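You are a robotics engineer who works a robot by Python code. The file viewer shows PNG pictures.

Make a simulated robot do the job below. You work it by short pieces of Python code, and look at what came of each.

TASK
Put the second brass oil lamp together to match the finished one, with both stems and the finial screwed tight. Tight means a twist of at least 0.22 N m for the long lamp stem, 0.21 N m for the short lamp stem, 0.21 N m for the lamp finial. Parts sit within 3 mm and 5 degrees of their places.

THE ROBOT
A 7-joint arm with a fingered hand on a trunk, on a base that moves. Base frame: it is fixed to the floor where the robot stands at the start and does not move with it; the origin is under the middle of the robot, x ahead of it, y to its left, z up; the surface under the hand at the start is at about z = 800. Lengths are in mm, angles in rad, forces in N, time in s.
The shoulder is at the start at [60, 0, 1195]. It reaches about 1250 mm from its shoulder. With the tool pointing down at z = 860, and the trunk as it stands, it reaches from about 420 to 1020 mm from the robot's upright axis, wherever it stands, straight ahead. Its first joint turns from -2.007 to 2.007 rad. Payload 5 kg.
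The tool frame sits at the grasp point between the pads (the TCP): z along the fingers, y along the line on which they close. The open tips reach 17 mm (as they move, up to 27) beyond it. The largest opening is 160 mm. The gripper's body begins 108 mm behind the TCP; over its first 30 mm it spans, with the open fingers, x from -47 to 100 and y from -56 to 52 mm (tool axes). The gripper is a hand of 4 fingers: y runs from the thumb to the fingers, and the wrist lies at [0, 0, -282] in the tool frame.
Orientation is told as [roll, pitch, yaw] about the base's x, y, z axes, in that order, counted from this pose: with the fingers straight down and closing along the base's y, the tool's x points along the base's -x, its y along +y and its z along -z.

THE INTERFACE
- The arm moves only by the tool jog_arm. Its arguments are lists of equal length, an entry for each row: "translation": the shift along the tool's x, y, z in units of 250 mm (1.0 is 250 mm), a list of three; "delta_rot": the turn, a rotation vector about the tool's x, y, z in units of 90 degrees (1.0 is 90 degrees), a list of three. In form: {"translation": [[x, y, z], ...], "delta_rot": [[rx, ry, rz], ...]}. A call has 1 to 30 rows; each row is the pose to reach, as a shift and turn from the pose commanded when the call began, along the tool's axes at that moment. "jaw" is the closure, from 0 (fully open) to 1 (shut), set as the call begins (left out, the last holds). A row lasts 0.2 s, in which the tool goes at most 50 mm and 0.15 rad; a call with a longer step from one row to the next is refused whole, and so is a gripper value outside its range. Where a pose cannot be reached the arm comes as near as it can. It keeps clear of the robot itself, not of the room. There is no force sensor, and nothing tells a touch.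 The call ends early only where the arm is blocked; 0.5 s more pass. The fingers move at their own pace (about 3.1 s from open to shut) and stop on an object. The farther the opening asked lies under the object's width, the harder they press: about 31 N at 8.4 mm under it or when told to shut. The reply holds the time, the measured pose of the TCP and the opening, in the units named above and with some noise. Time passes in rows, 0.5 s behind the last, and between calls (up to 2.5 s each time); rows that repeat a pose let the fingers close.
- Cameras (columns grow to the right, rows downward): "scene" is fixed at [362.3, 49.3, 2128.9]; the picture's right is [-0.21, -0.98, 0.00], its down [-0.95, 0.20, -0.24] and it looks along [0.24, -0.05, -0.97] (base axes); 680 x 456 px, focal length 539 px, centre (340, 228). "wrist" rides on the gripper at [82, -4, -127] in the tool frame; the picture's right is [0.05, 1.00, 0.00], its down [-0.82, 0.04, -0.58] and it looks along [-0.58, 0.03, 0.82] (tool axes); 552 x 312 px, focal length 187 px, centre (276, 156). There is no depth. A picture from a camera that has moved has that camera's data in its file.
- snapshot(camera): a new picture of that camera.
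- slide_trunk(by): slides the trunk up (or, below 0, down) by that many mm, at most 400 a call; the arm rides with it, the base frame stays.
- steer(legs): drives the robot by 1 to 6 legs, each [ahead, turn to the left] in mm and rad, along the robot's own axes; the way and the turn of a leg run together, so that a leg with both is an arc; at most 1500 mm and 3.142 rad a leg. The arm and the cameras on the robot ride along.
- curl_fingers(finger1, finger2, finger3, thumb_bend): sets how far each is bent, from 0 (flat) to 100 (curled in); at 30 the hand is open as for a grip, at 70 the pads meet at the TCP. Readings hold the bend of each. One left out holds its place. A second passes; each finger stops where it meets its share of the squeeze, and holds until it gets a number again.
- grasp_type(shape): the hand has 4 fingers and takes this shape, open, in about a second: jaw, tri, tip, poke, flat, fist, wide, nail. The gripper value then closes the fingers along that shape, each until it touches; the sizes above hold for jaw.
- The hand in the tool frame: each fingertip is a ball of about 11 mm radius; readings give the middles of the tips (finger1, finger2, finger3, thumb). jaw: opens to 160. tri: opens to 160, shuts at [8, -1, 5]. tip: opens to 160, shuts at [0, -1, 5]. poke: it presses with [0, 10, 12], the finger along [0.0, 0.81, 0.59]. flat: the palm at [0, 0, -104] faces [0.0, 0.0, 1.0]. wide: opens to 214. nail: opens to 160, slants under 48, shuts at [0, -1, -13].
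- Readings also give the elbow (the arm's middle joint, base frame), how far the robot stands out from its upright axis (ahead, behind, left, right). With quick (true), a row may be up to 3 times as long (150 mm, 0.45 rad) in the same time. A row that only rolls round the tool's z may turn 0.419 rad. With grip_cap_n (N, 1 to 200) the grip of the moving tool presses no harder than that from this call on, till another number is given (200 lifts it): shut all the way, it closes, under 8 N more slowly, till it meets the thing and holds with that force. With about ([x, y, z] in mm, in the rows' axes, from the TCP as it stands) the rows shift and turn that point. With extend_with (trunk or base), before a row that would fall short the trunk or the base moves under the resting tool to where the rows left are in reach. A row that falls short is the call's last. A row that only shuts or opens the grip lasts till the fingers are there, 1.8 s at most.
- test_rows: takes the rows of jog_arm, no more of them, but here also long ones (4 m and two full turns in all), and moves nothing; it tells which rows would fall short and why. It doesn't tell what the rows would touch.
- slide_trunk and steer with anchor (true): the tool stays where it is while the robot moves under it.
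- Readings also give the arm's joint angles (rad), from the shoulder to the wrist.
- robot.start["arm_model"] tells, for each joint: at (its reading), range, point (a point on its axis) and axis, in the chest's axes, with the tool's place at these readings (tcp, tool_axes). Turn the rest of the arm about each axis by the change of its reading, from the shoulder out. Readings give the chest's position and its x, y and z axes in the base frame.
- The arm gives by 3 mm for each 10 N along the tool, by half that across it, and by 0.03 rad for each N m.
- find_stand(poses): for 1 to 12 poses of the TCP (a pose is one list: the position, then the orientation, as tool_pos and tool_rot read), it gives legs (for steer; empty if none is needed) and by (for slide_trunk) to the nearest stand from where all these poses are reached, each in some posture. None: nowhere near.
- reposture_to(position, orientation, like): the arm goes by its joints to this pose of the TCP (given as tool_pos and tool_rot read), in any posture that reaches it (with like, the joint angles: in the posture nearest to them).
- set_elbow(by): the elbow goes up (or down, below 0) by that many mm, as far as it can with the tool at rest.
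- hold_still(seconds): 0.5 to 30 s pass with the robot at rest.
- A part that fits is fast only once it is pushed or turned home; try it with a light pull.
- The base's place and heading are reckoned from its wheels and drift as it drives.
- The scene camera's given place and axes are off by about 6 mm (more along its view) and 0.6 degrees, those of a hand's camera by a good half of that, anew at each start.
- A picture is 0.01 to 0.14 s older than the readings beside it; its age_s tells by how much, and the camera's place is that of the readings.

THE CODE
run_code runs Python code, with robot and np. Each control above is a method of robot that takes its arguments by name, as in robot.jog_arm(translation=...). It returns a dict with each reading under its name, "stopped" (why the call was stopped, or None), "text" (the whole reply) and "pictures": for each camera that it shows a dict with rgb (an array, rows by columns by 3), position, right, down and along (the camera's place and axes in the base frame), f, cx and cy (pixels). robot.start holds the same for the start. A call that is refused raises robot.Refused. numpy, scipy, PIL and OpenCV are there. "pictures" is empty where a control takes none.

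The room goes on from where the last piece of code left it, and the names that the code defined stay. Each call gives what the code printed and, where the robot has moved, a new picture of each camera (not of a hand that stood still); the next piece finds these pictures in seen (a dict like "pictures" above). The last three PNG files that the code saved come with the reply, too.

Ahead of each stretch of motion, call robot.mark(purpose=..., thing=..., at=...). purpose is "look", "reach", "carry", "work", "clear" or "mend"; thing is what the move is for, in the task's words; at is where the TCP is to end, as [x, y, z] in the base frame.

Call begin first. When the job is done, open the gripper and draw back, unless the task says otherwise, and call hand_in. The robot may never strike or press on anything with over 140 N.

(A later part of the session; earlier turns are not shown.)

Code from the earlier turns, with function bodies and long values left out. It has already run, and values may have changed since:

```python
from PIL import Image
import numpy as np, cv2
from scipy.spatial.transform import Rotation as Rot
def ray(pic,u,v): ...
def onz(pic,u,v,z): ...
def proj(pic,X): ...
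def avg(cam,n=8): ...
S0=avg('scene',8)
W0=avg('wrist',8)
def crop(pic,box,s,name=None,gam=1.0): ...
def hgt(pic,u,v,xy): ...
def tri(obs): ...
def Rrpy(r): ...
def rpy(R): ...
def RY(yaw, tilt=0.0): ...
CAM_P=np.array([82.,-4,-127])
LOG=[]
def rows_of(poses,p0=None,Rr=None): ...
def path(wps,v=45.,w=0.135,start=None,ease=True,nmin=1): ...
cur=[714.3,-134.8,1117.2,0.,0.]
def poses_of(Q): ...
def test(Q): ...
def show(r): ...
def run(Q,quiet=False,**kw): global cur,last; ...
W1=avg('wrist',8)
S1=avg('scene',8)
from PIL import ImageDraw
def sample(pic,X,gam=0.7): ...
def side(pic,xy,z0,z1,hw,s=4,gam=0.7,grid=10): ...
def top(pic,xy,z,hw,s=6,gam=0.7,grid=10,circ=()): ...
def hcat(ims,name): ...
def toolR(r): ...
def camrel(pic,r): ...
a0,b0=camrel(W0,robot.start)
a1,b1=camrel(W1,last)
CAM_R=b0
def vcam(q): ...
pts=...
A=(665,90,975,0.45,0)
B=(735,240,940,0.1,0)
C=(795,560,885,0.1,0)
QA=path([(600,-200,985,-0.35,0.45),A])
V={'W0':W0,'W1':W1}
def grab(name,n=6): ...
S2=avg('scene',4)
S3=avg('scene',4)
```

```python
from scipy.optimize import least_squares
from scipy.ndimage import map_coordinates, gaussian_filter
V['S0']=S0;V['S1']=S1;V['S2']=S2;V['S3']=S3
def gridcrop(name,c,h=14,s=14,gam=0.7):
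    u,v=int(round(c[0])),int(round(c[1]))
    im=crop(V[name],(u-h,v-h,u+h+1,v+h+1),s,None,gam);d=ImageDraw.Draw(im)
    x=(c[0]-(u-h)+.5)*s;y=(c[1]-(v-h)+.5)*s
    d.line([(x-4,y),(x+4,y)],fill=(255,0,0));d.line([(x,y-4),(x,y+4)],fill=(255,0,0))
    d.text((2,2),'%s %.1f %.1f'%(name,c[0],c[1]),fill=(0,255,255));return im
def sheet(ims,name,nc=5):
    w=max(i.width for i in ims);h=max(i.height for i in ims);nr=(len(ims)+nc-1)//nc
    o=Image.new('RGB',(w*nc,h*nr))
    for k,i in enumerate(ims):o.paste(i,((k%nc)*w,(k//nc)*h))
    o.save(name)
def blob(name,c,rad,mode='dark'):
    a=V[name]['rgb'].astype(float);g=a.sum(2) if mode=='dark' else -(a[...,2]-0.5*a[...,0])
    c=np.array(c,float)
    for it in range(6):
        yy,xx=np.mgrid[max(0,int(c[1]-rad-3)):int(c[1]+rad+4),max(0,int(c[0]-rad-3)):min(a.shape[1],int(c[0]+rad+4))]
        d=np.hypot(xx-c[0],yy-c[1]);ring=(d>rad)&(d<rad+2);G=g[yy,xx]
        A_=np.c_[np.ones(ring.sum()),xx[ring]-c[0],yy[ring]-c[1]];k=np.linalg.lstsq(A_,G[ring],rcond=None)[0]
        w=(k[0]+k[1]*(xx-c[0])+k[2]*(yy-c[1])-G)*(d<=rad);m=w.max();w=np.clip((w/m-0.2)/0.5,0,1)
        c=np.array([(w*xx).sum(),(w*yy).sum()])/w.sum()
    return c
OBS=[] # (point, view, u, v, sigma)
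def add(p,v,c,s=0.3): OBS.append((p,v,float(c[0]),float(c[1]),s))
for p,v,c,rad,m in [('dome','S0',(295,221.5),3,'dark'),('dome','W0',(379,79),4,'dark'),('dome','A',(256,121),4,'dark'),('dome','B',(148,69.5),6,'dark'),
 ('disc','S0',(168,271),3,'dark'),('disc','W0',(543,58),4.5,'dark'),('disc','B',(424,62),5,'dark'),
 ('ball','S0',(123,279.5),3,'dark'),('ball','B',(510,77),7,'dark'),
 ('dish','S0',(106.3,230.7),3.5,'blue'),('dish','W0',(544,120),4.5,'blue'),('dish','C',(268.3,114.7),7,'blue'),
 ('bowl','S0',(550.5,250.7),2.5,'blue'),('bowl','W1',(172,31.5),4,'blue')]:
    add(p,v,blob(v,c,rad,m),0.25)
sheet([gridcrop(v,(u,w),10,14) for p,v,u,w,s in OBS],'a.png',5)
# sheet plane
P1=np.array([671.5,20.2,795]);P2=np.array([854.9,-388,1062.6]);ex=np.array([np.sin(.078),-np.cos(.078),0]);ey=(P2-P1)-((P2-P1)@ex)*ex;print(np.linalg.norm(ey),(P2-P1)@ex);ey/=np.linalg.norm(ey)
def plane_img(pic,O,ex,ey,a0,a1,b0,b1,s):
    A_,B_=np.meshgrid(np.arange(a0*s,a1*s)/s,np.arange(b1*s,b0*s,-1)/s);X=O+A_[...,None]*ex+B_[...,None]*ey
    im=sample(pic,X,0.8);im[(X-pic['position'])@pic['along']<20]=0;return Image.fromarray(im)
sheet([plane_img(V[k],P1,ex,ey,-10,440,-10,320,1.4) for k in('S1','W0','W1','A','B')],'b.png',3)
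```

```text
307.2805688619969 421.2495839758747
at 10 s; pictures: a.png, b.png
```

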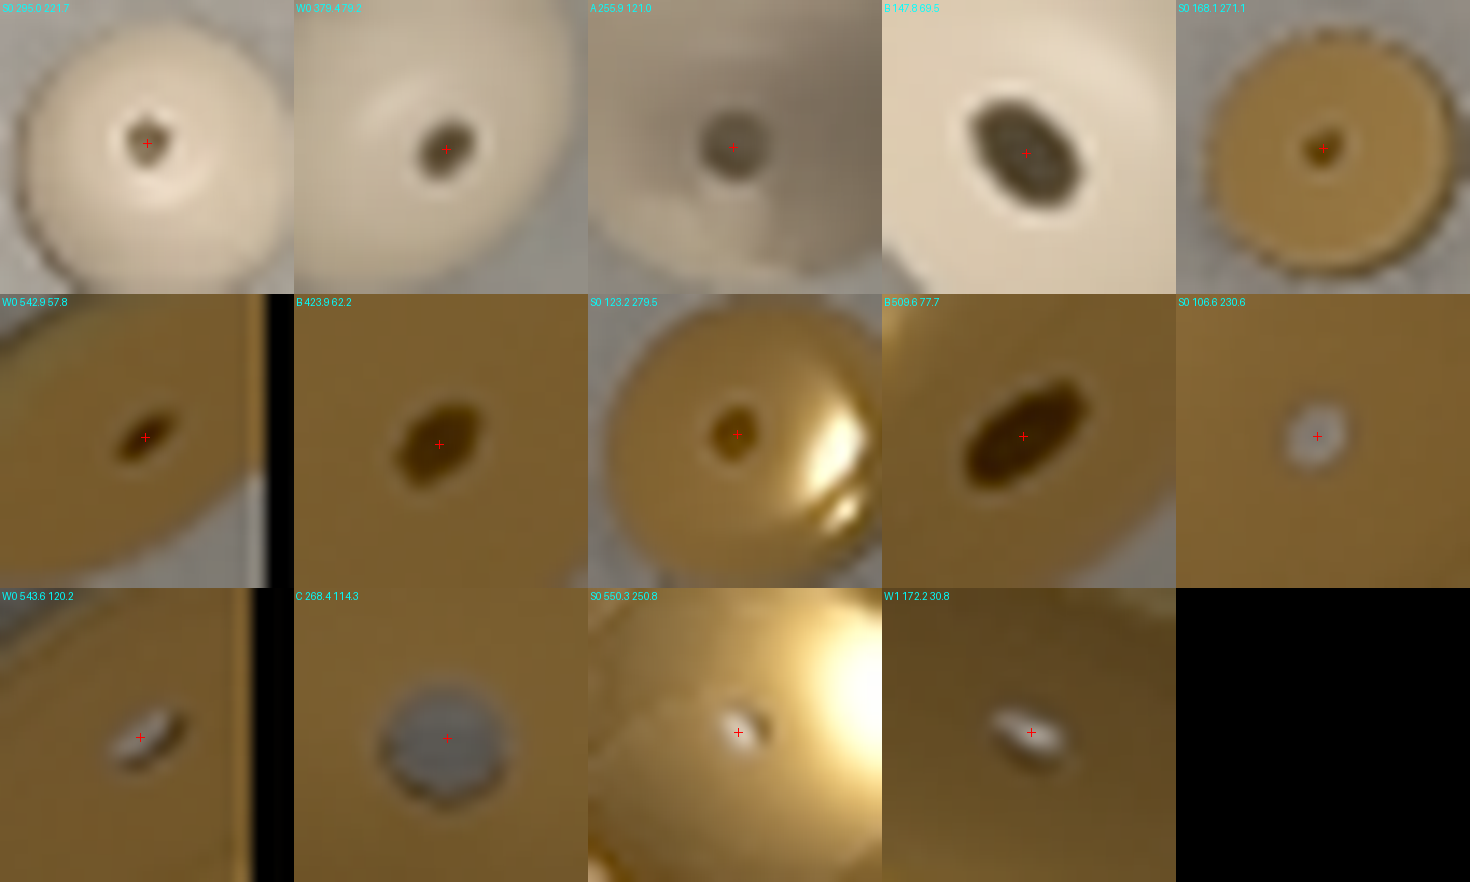

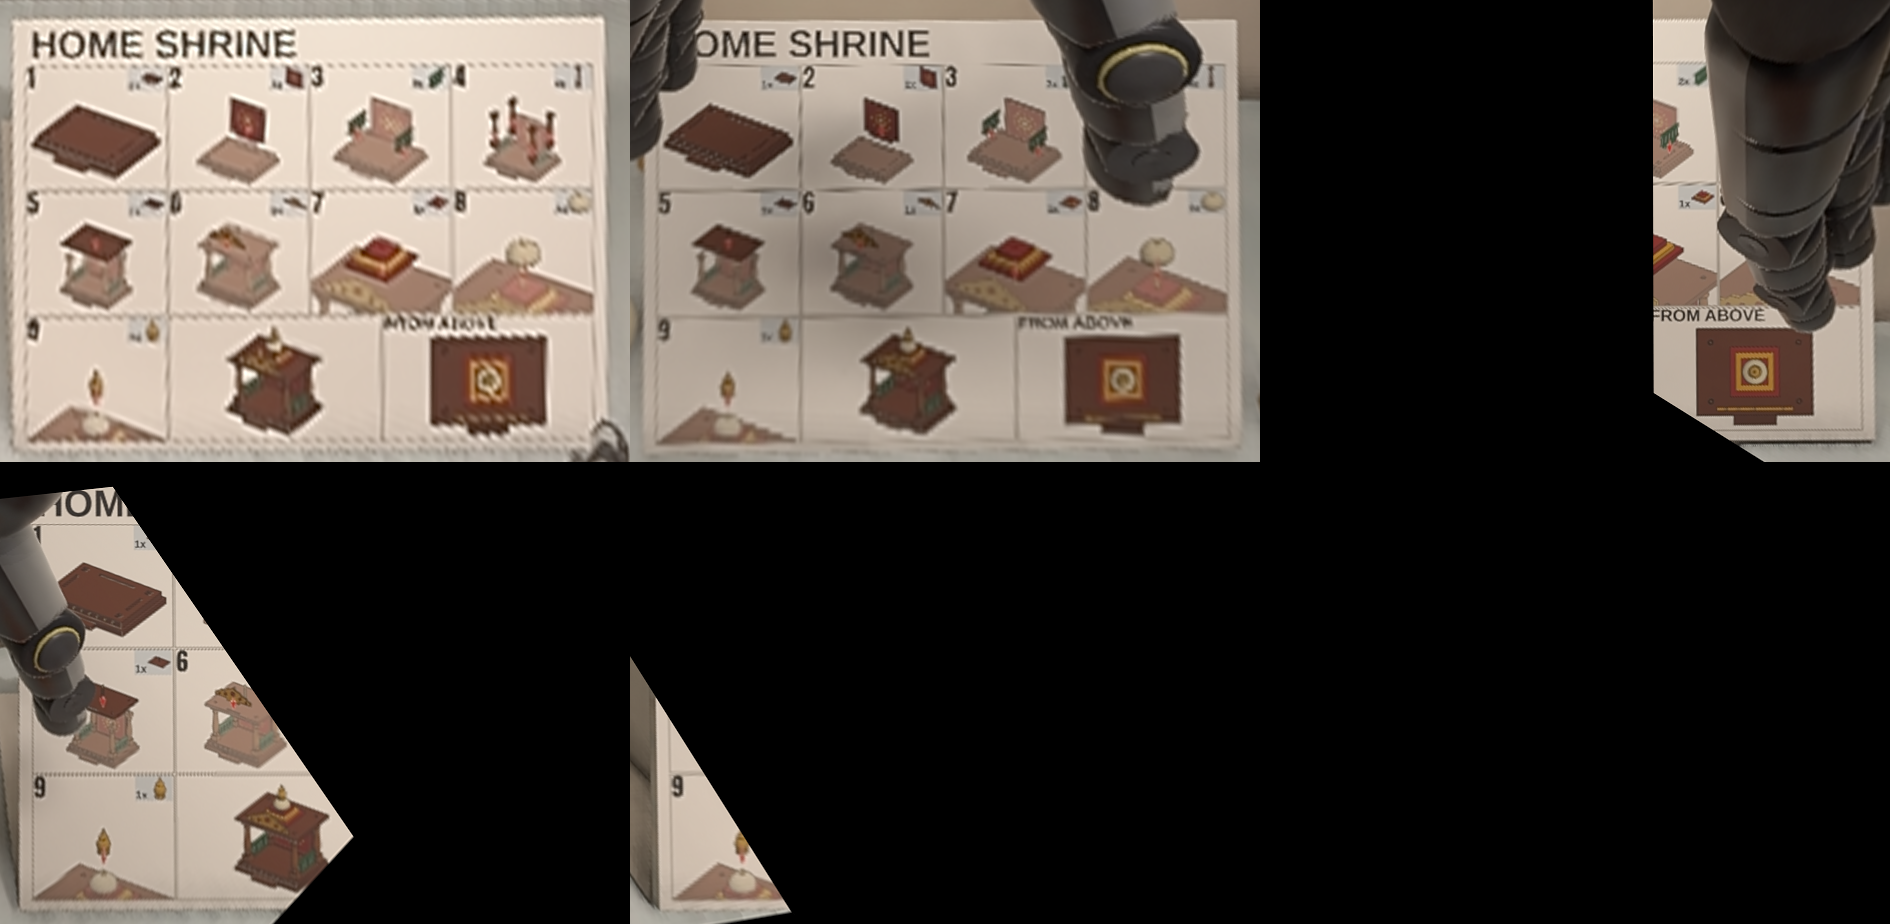

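```python
def patch(pic,O,ex,ey,h,s=2):
    A_,B_=np.meshgrid(np.arange(-h*s,h*s+1)/s,np.arange(-h*s,h*s+1)/s);X=O+A_[...,None]*ex+B_[...,None]*ey
    return gaussian_filter(sample(pic,X,1.0).astype(np.float32),(1.5*s,1.5*s,0))
def match(ref,view,O,ex,ey,h=14,sr=9,s=2):
    a=patch(V[ref],O,ex,ey,h,s);b=patch(V[view],O,ex,ey,h+sr,s)
    m=cv2.matchTemplate(b,a,cv2.TM_CCOEFF_NORMED);j,i=np.unravel_index(m.argmax(),m.shape)
    if min(i,j)==0 or max(i,j)==m.shape[0]-1:return None,0
    di=.5*(m[j,i-1]-m[j,i+1])/(m[j,i-1]-2*m[j,i]+m[j,i+1]);dj=.5*(m[j-1,i]-m[j+1,i])/(m[j-1,i]-2*m[j,i]+m[j+1,i])
    return proj(V[view],O+((i+di)/s-sr)*ex+((j+dj)/s-sr)*ey),m[j,i]
def sp(px,py): return P1+(px/1.4-10)*ex+(320-py/1.4)*ey
feat={'s1':((96,388),['W0','A']),'s2':((148,330),['W0','A']),'s3':((272,365),['W0','A']),'s4':((488,380),['W0','W1']),'s5':((410,325),['W0','W1']),
's6':((432,203),['W0','W1']),'s7':((160,203),['W0','A']),'s8':((125,150),['W0','A']),'s9':((100,45),['W0']),'s10':((270,45),['W0']),'s11':((33,330),['W0','A','B']),'s12':((222,245),['W0','A']),'s13':((395,140),['W0','W1']),'s14':((455,415),['W0','W1']),'s15':((530,350),['W0','W1'])}
OBS=[o for o in OBS if not o[0].startswith('s') ]
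for k,((px,py),vs) in feat.items():
    O=sp(px,py);add(k,'S1',proj(S1,O),0.3)
    for v in vs:
        uv,sc=match('S1',v,O,ex,ey)
        if sc>0.8: add(k,v,uv,0.35 if v=='W0' else 0.6)
        print(k,v,round(float(sc),2),end='; ')
CAL=np.zeros(12);VN={}
def cam(name,cal=None,vn=None):
    p=V[name] if isinstance(name,str) else name;cal=CAL if cal is None else cal
    c=cal[6:12] if p['f']>400 else cal[:6]
    vn=VN if vn is None else vn
    if isinstance(name,str) and name in vn: c=c+vn[name]
    C=np.array([p['right'],p['down'],p['along']]).T;U,_,Vt=np.linalg.svd(C);C=U@Vt
    C2=C@Rot.from_rotvec(c[3:]*1e-3).as_matrix()
    return dict(rgb=p.get('rgb'),position=p['position']+C@c[:3],right=C2[:,0],down=C2[:,1],along=C2[:,2],f=p['f'],cx=p['cx']-.5,cy=p['cy']-.5)
def brass(a):
    a=gaussian_filter(a.astype(float),(0.5,0.5,0));return (a[...,0]-a[...,2])
def edges(name,c,r,angs=None,feat='brass',rng=3.,sign=-1,minw=2.0):
    """edge pixels near a horizontal circle"""
    p=cam(name);a=V[name]['rgb']
    g=brass(a) if feat=='brass' else gaussian_filter(a.astype(float).mean(2),0.5)
    out=[]
    for t in (np.arange(0,360,6) if angs is None else angs):
        t=np.radians(t);e=np.array([np.cos(t),np.sin(t),0]);tt=np.array([-np.sin(t),np.cos(t),0])
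        u=proj(p,np.array(c)+r*e);T=proj(p,np.array(c)+r*e+.1*tt)-u;n=np.array([T[1],-T[0]]);n/=np.linalg.norm(n)
        if n@(proj(p,np.array(c)+(r+.1)*e)-u)<0:n=-n
        s=np.arange(-rng-1,rng+1.01,.1);pts=u+s[:,None]*n
        if pts.min()<1 or pts[:,0].max()>a.shape[1]-2 or pts[:,1].max()>a.shape[0]-2:continue
        pr=map_coordinates(g,[pts[:,1],pts[:,0]],order=3,mode='nearest',prefilter=True) if False else cv2.remap(g.astype(np.float32),pts[:,0].astype(np.float32)[None],pts[:,1].astype(np.float32)[None],cv2.INTER_CUBIC)[0]
        d=np.gradient(gaussian_filter(pr,4),s);d=np.abs(d) if sign==0 else d*sign;i=10+d[10:-10].argmax()
        if i in(10,len(s)-11) or d[i]<minw:continue
        out.append(pts[i])
    return np.array(out)
def circ_res(p,pts,c,r):
    d=p['along']+((pts[:,0]-p['cx'])/p['f'])[:,None]*p['right']+((pts[:,1]-p['cy'])/p['f'])[:,None]*p['down']
    X=p['position']+d*((c[2]-p['position'][2])/d[:,2])[:,None];e=X-c;e/=np.linalg.norm(e,axis=1)[:,None]
    Y=c+r*e;u=proj(p,Y);T=proj(p,Y+.1*np.c_[-e[:,1],e[:,0],0*e[:,0]])-u;n=np.c_[T[:,1],-T[:,0]];n/=np.linalg.norm(n,axis=1)[:,None]
    return ((pts-u)*n).sum(1)
def bundle(vnoise=(0.25,0.5),verbose=True):
    global CAL,PT,VN
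    names=sorted({o[0] for o in OBS});names=[n for n in names if sum(o[0]==n for o in OBS)>1]
    wv=sorted({o[1] for o in OBS if V[o[1]]['f']<400})
    X0=[tri([(cam(o[1]),o[2],o[3]) for o in OBS if o[0]==n])[0] for n in names]
    x0=np.r_[CAL,np.zeros(6*len(wv)),np.ravel(X0)];ob=[o for o in OBS if o[0] in names]
    def f(x):
        vn={v:x[12+6*i:18+6*i] for i,v in enumerate(wv)};X=x[12+6*len(wv):].reshape(-1,3)
        cs={v:cam(v,x[:12],vn) for v in {o[1] for o in ob}}
        res=[(proj(cs[o[1]],X[names.index(o[0])])-o[2:4])/o[4] for o in ob]
        return np.r_[np.ravel(res),x[:12]/np.array([2.5,2.5,3.5,5,5,5,5,5,9,9,9,9]),x[12:12+6*len(wv)]/np.tile([vnoise[0]]*3+[vnoise[1]]*3,len(wv))]
    s=least_squares(f,x0,loss='soft_l1',f_scale=2);CAL=s.x[:12];VN={v:s.x[12+6*i:18+6*i] for i,v in enumerate(wv)}
    PT=dict(zip(names,s.x[12+6*len(wv):].reshape(-1,3)));sd=np.sqrt(np.diag(np.linalg.inv(s.jac.T@s.jac)))
    if verbose:
        print('\nCAL',CAL,'\nsd',sd[:12],'rms',np.sqrt(np.mean(s.fun[:2*len(ob)]**2)))
        for i,n in enumerate(names):
            if not(n[0]=='s' and n[1].isdigit()):print(n,PT[n],sd[12+6*len(wv)+3*i:][:3],[(o[1],np.round(s.fun[2*k:2*k+2]*o[4],1).tolist()) for k,o in enumerate(ob) if o[0]==n])
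        with np.printoptions(precision=2):print(VN)
bundle()
hcat([top(cam(k),(777,231),856,40,7) for k in('S0','A','B')],'a.png')
```

```text
s1 W0 0.98; s1 A 0.98; s2 W0 0.95; s2 A 0.97; s3 W0 0.95; s3 A 0.95; s4 W0 0.85; s4 W1 0.84; s5 W0 0.95; s5 W1 0.94; s6 W0 0.98; s6 W1 0.96; s7 W0 0.96; s7 A 0.98; s8 W0 0.99; s8 A 0.99; s9 W0 0.97; s10 W0 0.97; s11 W0 0.97; s11 A 0.93; s11 B 0.0; s12 W0 0.97; s12 A 0.98; s13 W0 0.98; s13 W1 0.33; s14 W0 0.99; s14 W1 0.97; s15 W0 0.98; s15 W1 0.7; 
CAL [-1.1  1.1 -3.3  0.5 -8.5  5.5 -0.3  1.5  5.9  4.7  3.8  6.5] 
sd [1.  1.6 0.7 2.6 1.7 1.4 3.  3.9 1.8 2.9 2.3 1.2] rms 0.3091145110878029
ball [668.2 516.2 826.4] [1.  1.5 1.9] [('S0', [-0.1, -0.1]), ('B', [-0.0, -0.1])]
bowl [ 517.6 -527.5  802. ] [0.7 1.9 1.7] [('S0', [-0.0, -0.0]), ('W1', [-0.0, -0.0])]
disc [667.6 410.2 815.3] [1.  1.4 2.1] [('S0', [0.0, 0.0]), ('W0', [-0.0, 0.1]), ('B', [0.1, -0.0])]
dish [806.3 551.2 802.5] [1.  1.1 1.8] [('S0', [-0.1, 0.0]), ('W0', [-0.0, 0.1]), ('C', [-0.0, -0.0])]
dome [719.5  80.9 832.1] [0.8 1.1 1.4] [('S0', [0.2, -0.0]), ('W0', [0.2, -0.0]), ('A', [-0.0, -0.1]), ('B', [0.0, 0.1])]
{'A': array([-0.03, -0.  , -0.02,  0.02, -0.04, -0.04]), 'B': array([ 0.07, -0.  , -0.01,  0.01,  0.17, -0.11]), 'C': array([-0.02, -0.03, -0.01,  0.03, -0.02, -0.  ]), 'W0': array([-0.02,  0.05,  0.04, -0.09, -0.15,  0.18]), 'W1': array([-0.01, -0.  , -0.02,  0.03, -0.03,  0.02])}
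at 10 s; pictures: a.png
```

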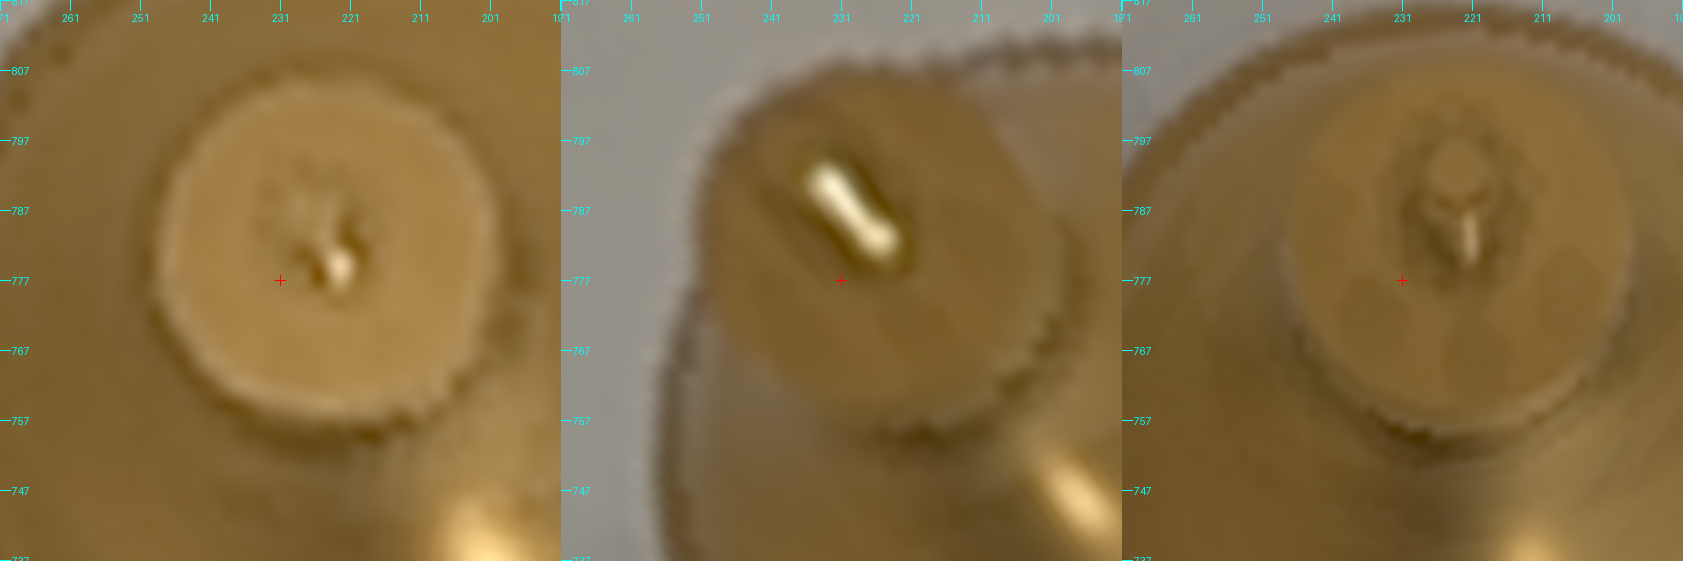

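```python
def fitcirc(specs,c,r,fix={},rng=3.,iters=3,feat='brass',sign=-1,minw=2.0):
    x=np.r_[c,r].astype(float)
    for k,v in fix.items():x[k]=v
    fr=[i for i in range(4) if i not in fix]
    for it in range(iters):
        E=[(cam(v),edges(v,x[:3],x[3],a,feat,rng if it==0 else 1.6,sign,minw)) for v,a in specs];E=[e for e in E if len(e[1])]
        def f(y):
            z=x.copy();z[fr]=y;return np.concatenate([circ_res(p,e,z[:3],z[3]) for p,e in E])
        s=least_squares(f,x[fr],loss='cauchy',f_scale=0.25);x[fr]=s.x
    with np.printoptions(precision=2):print('circle',x,'n',[len(e[1]) for e in E],'med res %.2f'%np.median(np.abs(s.fun)))
    return x
d=fitcirc([('C',np.arange(-100,101,5)),('S0',None),('W0',np.arange(-180,0,6))],(806.3,551.2,814),56)
d=fitcirc([('C',None)],(806.3,551.2,814),56,fix={0:806.3,1:551.2})
d=fitcirc([('C',None),('S0',None)],(806.3,551.2,814),56)
b=fitcirc([('A',np.arange(-40,150,5)[np.abs(np.arange(-40,150,5)-52)>25]),('B',np.arange(-90,91,5)),('S0',np.arange(-90,91,5))],(781,223,808),72)
b=fitcirc([('B',np.arange(100,261,5)),('A',np.arange(150,310,5)),('S0',np.arange(100,261,5))],(781,223,802),72)
# stud top in B and the base top
hcat([top(cam('C'),(806.3,551.2),d[2],70,6,circ=[d[3]]),side(cam('A'),(781,223),840,900,35,10),side(cam('B'),(781,223),840,900,35,10)],'a.png')
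hcat([side(cam('A'),(842,102),790,910,30,8),side(cam('C'),(797,364),790,910,30,8),side(cam('W0'),(797,364),790,910,30,8),side(cam('B'),(668.2,516.2),780,860,35,8)],'b.png')
print('corner',onz(cam('C'),150+1160/6-.5,30+918/6-.5,801),'edge',onz(cam('C'),150+1490/6-.5,30-.5,801))
```

```text
circle [806.36 551.11 814.49  57.95] n [41, 60, 22] med res 0.10
circle [806.3  551.2  815.34  57.68] n [60] med res 0.09
circle [806.47 551.01 814.8   57.81] n [60, 60] med res 0.11
circle [779.2  223.2  810.23  71.99] n [28, 37, 37] med res 0.10
circle [778.76 223.29 809.53  72.26] n [30, 32, 26] med res 0.19
corner [901.7 678.6 801. ] edge [705.5 662.  801. ]
at 10 s; pictures: none, as the robot has not moved
```

View /workdir/runs/start0/a.png

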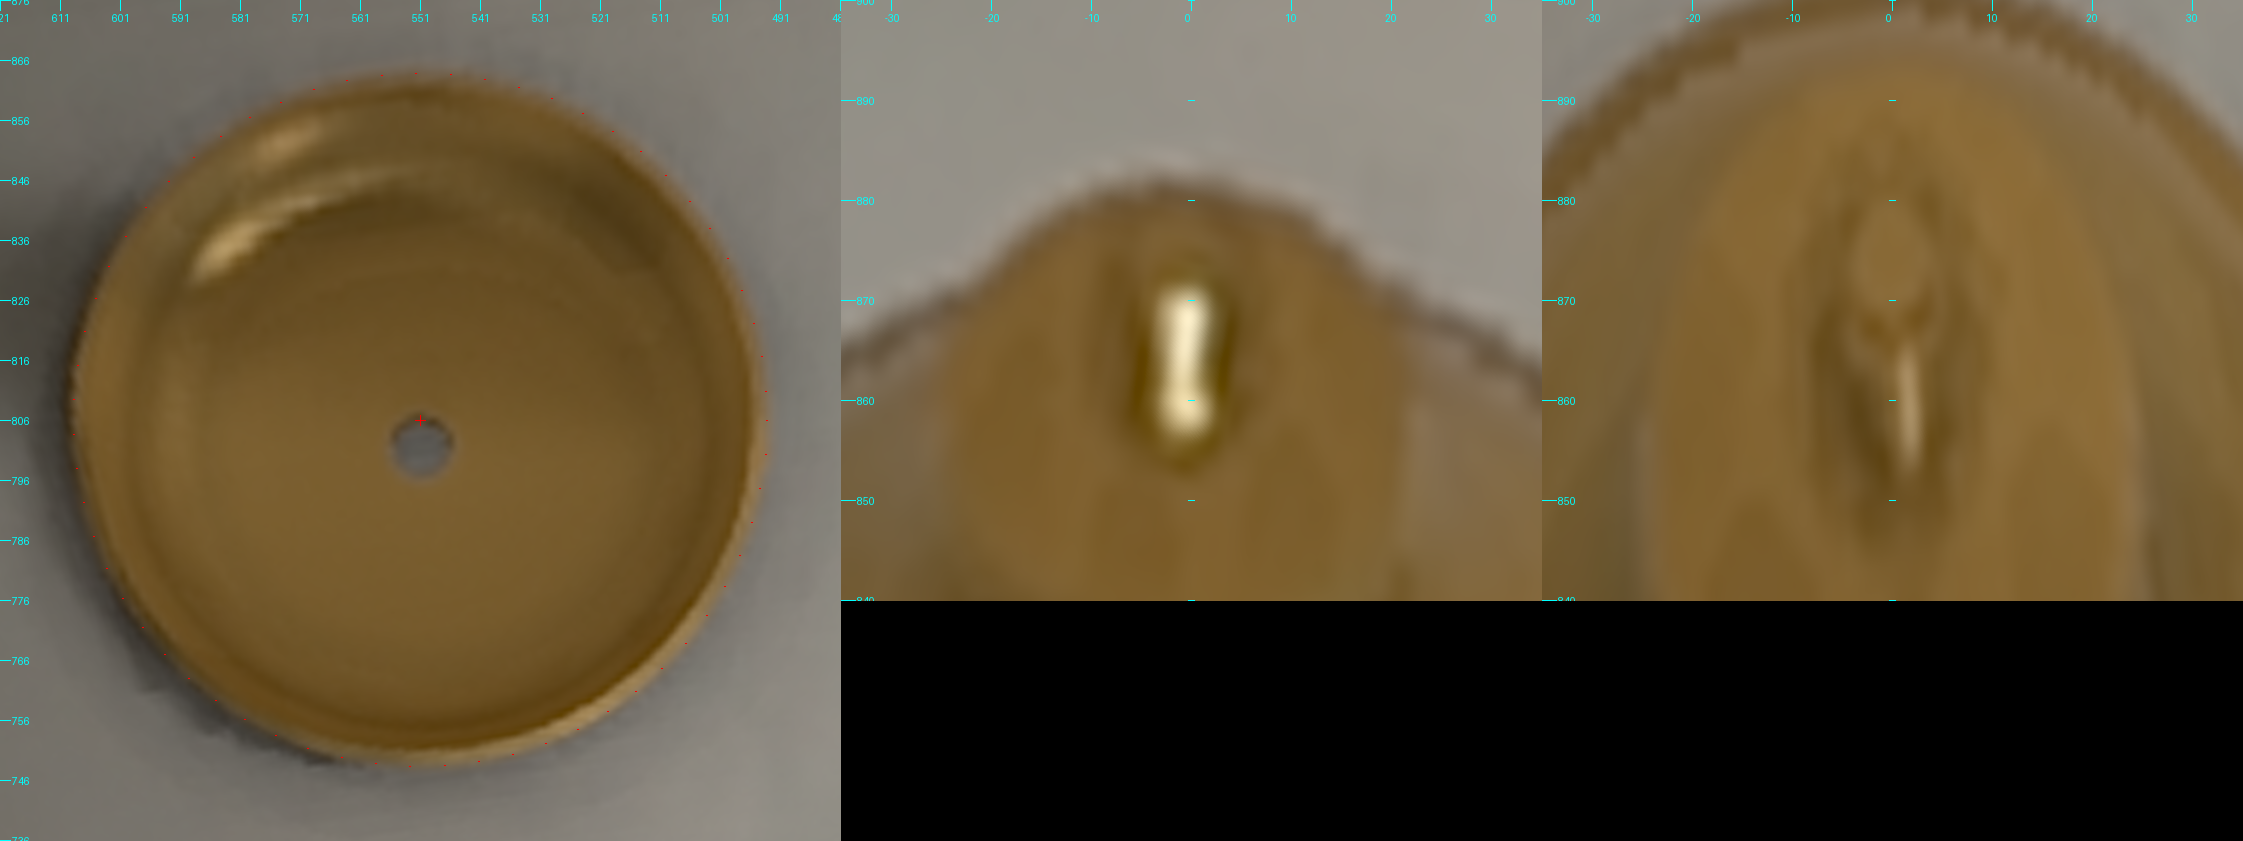

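View /workdir/runs/start0/b.png

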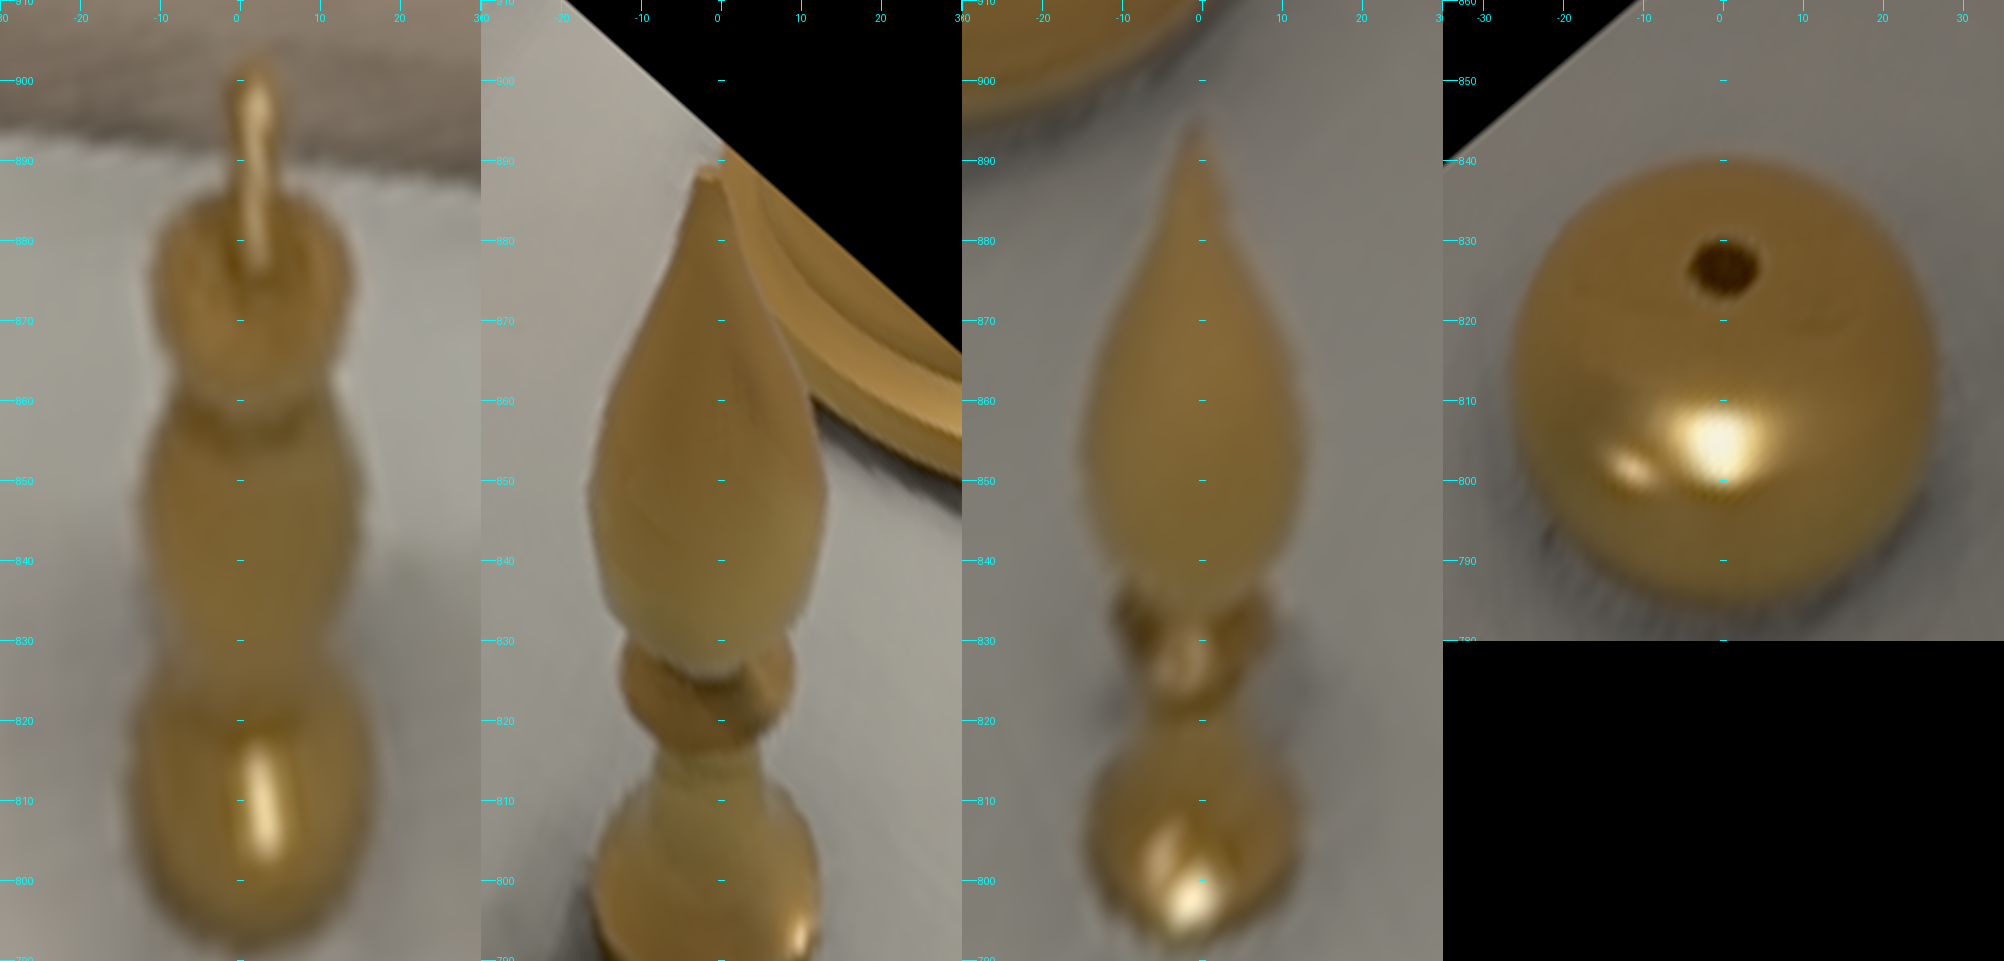

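```python
rel=[camrel(W0,robot.start),camrel(W1,LOG[0][1])]+[camrel(V[k],V[k]['r']) for k in 'ABC']
CAM_P=np.mean([x[0] for x in rel],0);U,_,Vt=np.linalg.svd(np.mean([x[1] for x in rel],0));CAM_R=U@Vt;print(CAM_P)
def hand(p):
    p=V[p] if isinstance(p,str) else p
    C=np.array([p['right'],p['down'],p['along']]).T;U,_,Vt=np.linalg.svd(C);R=U@Vt@CAM_R.T
    return p['position']-R@CAM_P,R
def grab(name,n=6):
    V[name]=avg('wrist',n);V[name]['cmd']=list(cur);V[name]['r']={k:v for k,v in last.items() if k!='pictures'}
    tp,R=hand(name)
    with np.printoptions(precision=4): print(name,'TCP',np.round(tp,1),'rpy',rpy(R),'err',np.round(tp-cur[:3],1))
    return V[name]
for k in 'ABC':print(k,hand(k)[0]-V[k]['cmd'][:3])
BASE=np.array([779.2,223.2])
r=run(path([(805.4,551.2,850,0.1),(805.4,551.2,824.5,0.1)],v=30),jaw=0.17);grab('D')
hcat([top(cam('D'),(806.4,551.1),814.7,100,5,circ=[57.8])],'a.png')
```

```text
[  80.8   -4.9 -127.4]
A [-0.4  0.7 -0.2]
B [ 0.1 -1.4 -0.5]
C [ 0.9  2.1 -1.7]
t 11.2 pos [805.9, 550.6, 822.9] rot [-0.001, 0.0, 0.099] w 130.7 stopped None
 cmd [805.4, 551.2, 824.5, 0.1, 0.0] q [-0.536, 1.353, 0.312, 0.691, -0.339, 1.134, -0.915] elbow [478.9, 264.7, 1264.1] chest [0.3, -0.3, 1196.0]
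 bend [38.0, 38.0, 38.0, 38.0] tips [[29.7, 74.8, 7.9], [0.8, 74.0, 7.9], [-30.1, 73.6, 7.7], [0.0, -71.0, 5.7]]
D TCP [805.6 551.  822.9] rpy [-0.0032  0.0034  0.1003] err [ 0.2 -0.2 -1.6]
at 11 s; pictures: scene, wrist, a.png
```

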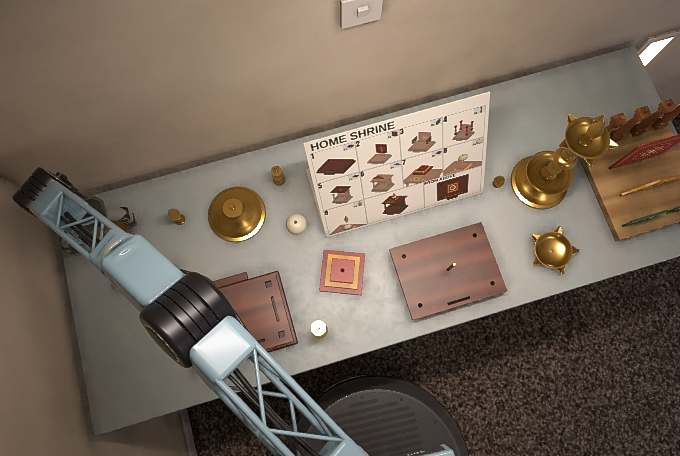

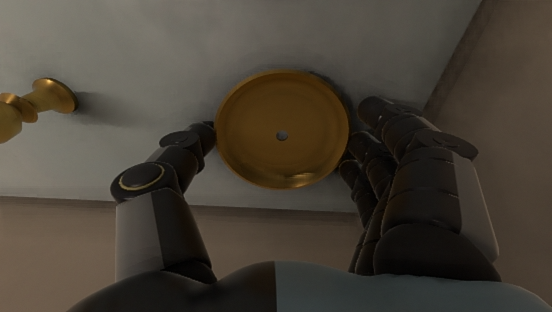

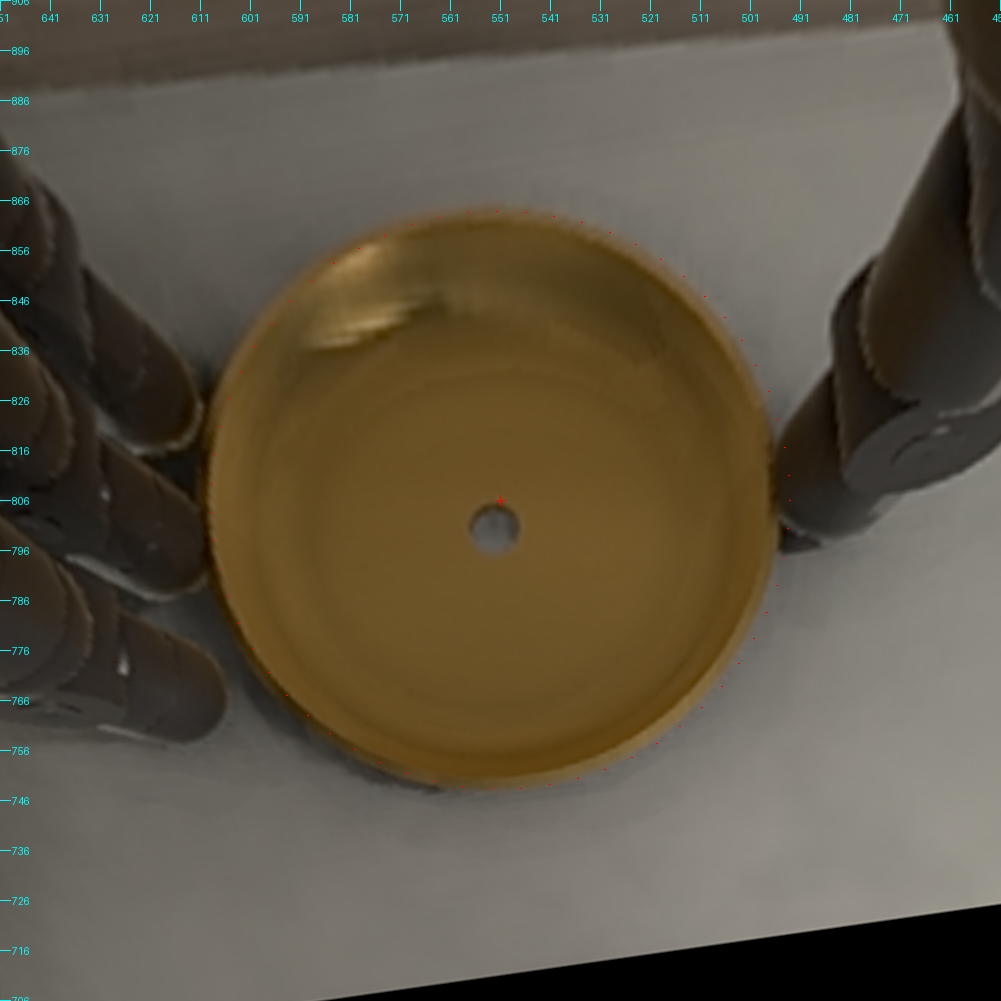

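```python
print(last['text'])
print(robot.test_rows(translation=[[0,0,0]],delta_rot=[[0,0,0]])['text'])
d=fitcirc([('D',None)],(806.3,552.2,814.7),57.8,fix={3:57.8})
d=fitcirc([('D',None)],(806.3,552.2,814.7),57.8,fix={2:814.7})
print(last['pictures'].keys())
tp,R=hand('D');im=crop(V['D'],(120,50,440,230),5,None,0.5);dr=ImageDraw.Draw(im)
for t in last['fingertips']:
    X=tp+R@np.array(t);c=cam('D');uv=proj(c,X);rr=11*c['f']/((X-c['position'])@c['along'])*5;x,y=(uv+.5-(120,50))*5;dr.ellipse([x-rr,y-rr,x+rr,y+rr],outline=(0,255,0))
im.save('a.png')
tp,R=hand('C');im=crop(V['C'],(120,50,440,230),5,None,0.5);dr=ImageDraw.Draw(im)
for t in V['C']['r']['fingertips']:
    X=tp+R@np.array(t);c=cam('C');uv=proj(c,X);rr=11*c['f']/((X-c['position'])@c['along'])*5;x,y=(uv+.5-(120,50))*5;dr.ellipse([x-rr,y-rr,x+rr,y+rr],outline=(0,255,0))
im.save('b.png')
```

```text
clock: 11.2
tool_pos: [805.9, 550.6, 822.9]
tool_rot: [-0.001, 0.0, 0.099]
gripper_width: 130.7
shape: jaw
bend: [38.0, 38.0, 38.0, 38.0]
fingertips: [[29.7, 74.8, 7.9], [0.8, 74.0, 7.9], [-30.1, 73.6, 7.7], [0.0, -71.0, 5.7]]
joint angles: [-0.536, 1.353, 0.312, 0.691, -0.339, 1.134, -0.915]
elbow: [478.9, 264.7, 1264.1]
joints allow a turn about the tool's z of: [4.189, -2.269]
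trunk travel left (down, up): [-550.0, 440.0]
robot x, y, heading: [0.5, 1.3, 0.003]
stands out: [871.0, 310.0, 648.0, 350.0]
chest position: [0.3, -0.3, 1196.0]
chest axes: [[1.0, 0.0, -0.0001], [0.0, 1.0, -0.0002], [0.0001, 0.0002, 1.0]]
every row is in reach
fingertips at the last pose, as now bent (base frame): [[768.0, 621.0, 816.0], [798.0, 624.0, 816.0], [828.0, 627.0, 816.0], [812.0, 480.0, 818.0]]
circle [806.1  553.32 815.92  57.8 ] n [49] med res 0.11
circle [806.81 553.46 814.7   58.31] n [49] med res 0.11
dict_keys([])
at 11 s; pictures: scene, wrist, a.png, b.png
```

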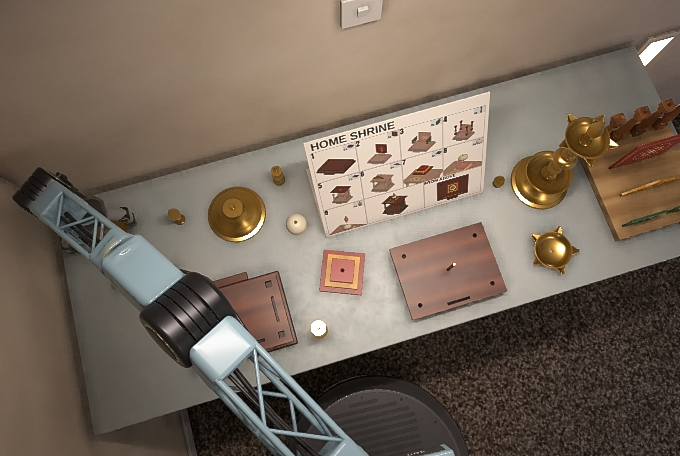

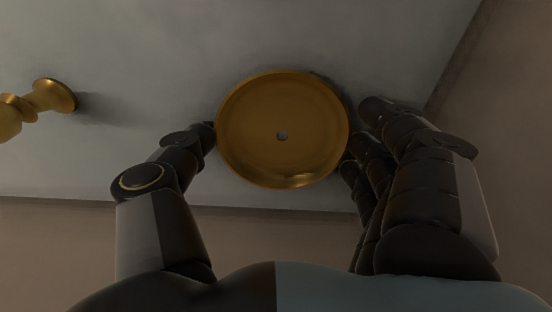

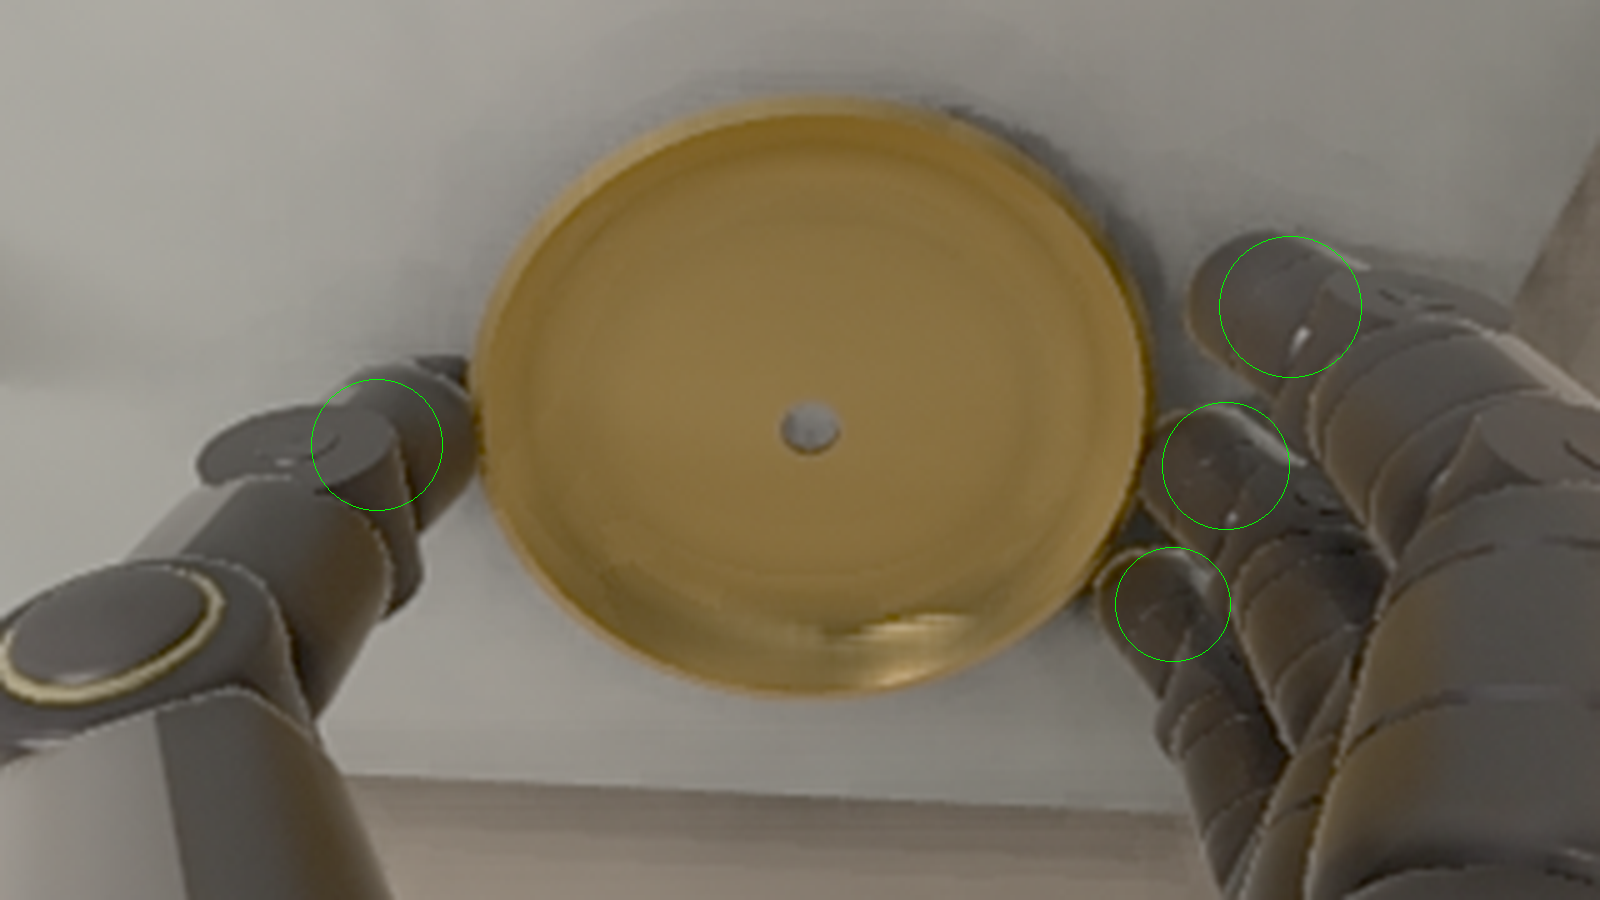

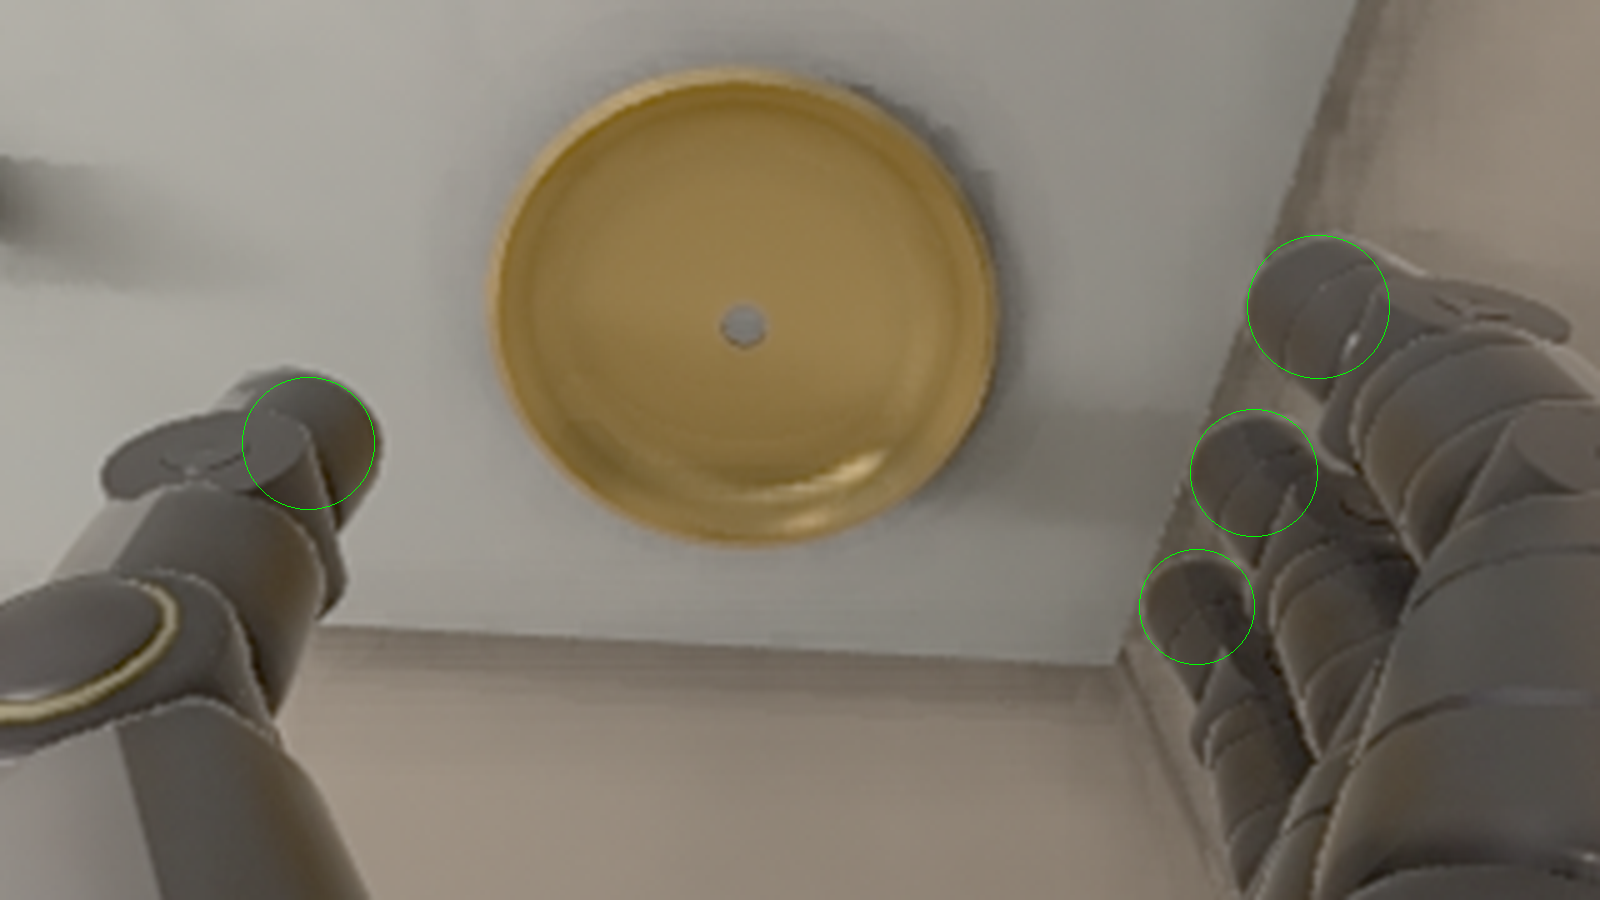

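```python
r=run([cur],jaw=1.0,grip_cap_n=14);grab('E')
d=fitcirc([('E',None)],(806.3,552.2,814.7),57.8,fix={3:57.8})
def overlay(name,box=(120,50,440,230),s=5,fn='a.png',pts=(),gam=0.6,tips=True):
    tp,R=hand(name);im=crop(V[name],box,s,None,gam);dr=ImageDraw.Draw(im);c=cam(name)
    if tips:
      for t in V[name]['r']['fingertips']:
        X=tp+R@np.array(t);uv=proj(c,X);rr=11*c['f']/((X-c['position'])@c['along'])*s;x,y=(uv+.5-box[:2])*s;dr.ellipse([x-rr,y-rr,x+rr,y+rr],outline=(0,255,0))
    for X in pts:
        x,y=(proj(c,X)+.5-box[:2])*s;dr.ellipse([x-1,y-1,x+1,y+1],fill=(255,0,0))
    if fn: im.save(fn)
    return im
overlay('E')
```

```text
t 13.5 pos [803.8, 551.7, 824.3] rot [-0.004, -0.001, 0.096] w 101.8 stopped None
 cmd [805.4, 551.2, 824.5, 0.1, 0.0] q [-0.538, 1.349, 0.311, 0.695, -0.34, 1.136, -0.911] elbow [480.8, 264.6, 1265.4] chest [0.1, -0.3, 1196.0]
 bend [46.0, 42.0, 45.0, 45.0] tips [[29.3, 57.8, 5.8], [0.4, 66.2, 5.2], [-30.4, 60.1, 5.4], [0.1, -64.0, 4.2]]
E TCP [804.5 551.4 824. ] rpy [-0.0067  0.0012  0.0992] err [-0.9  0.2 -0.5]
circle [805.61 551.78 815.48  57.8 ] n [45] med res 0.11
at 13 s; pictures: scene, wrist, a.png
```

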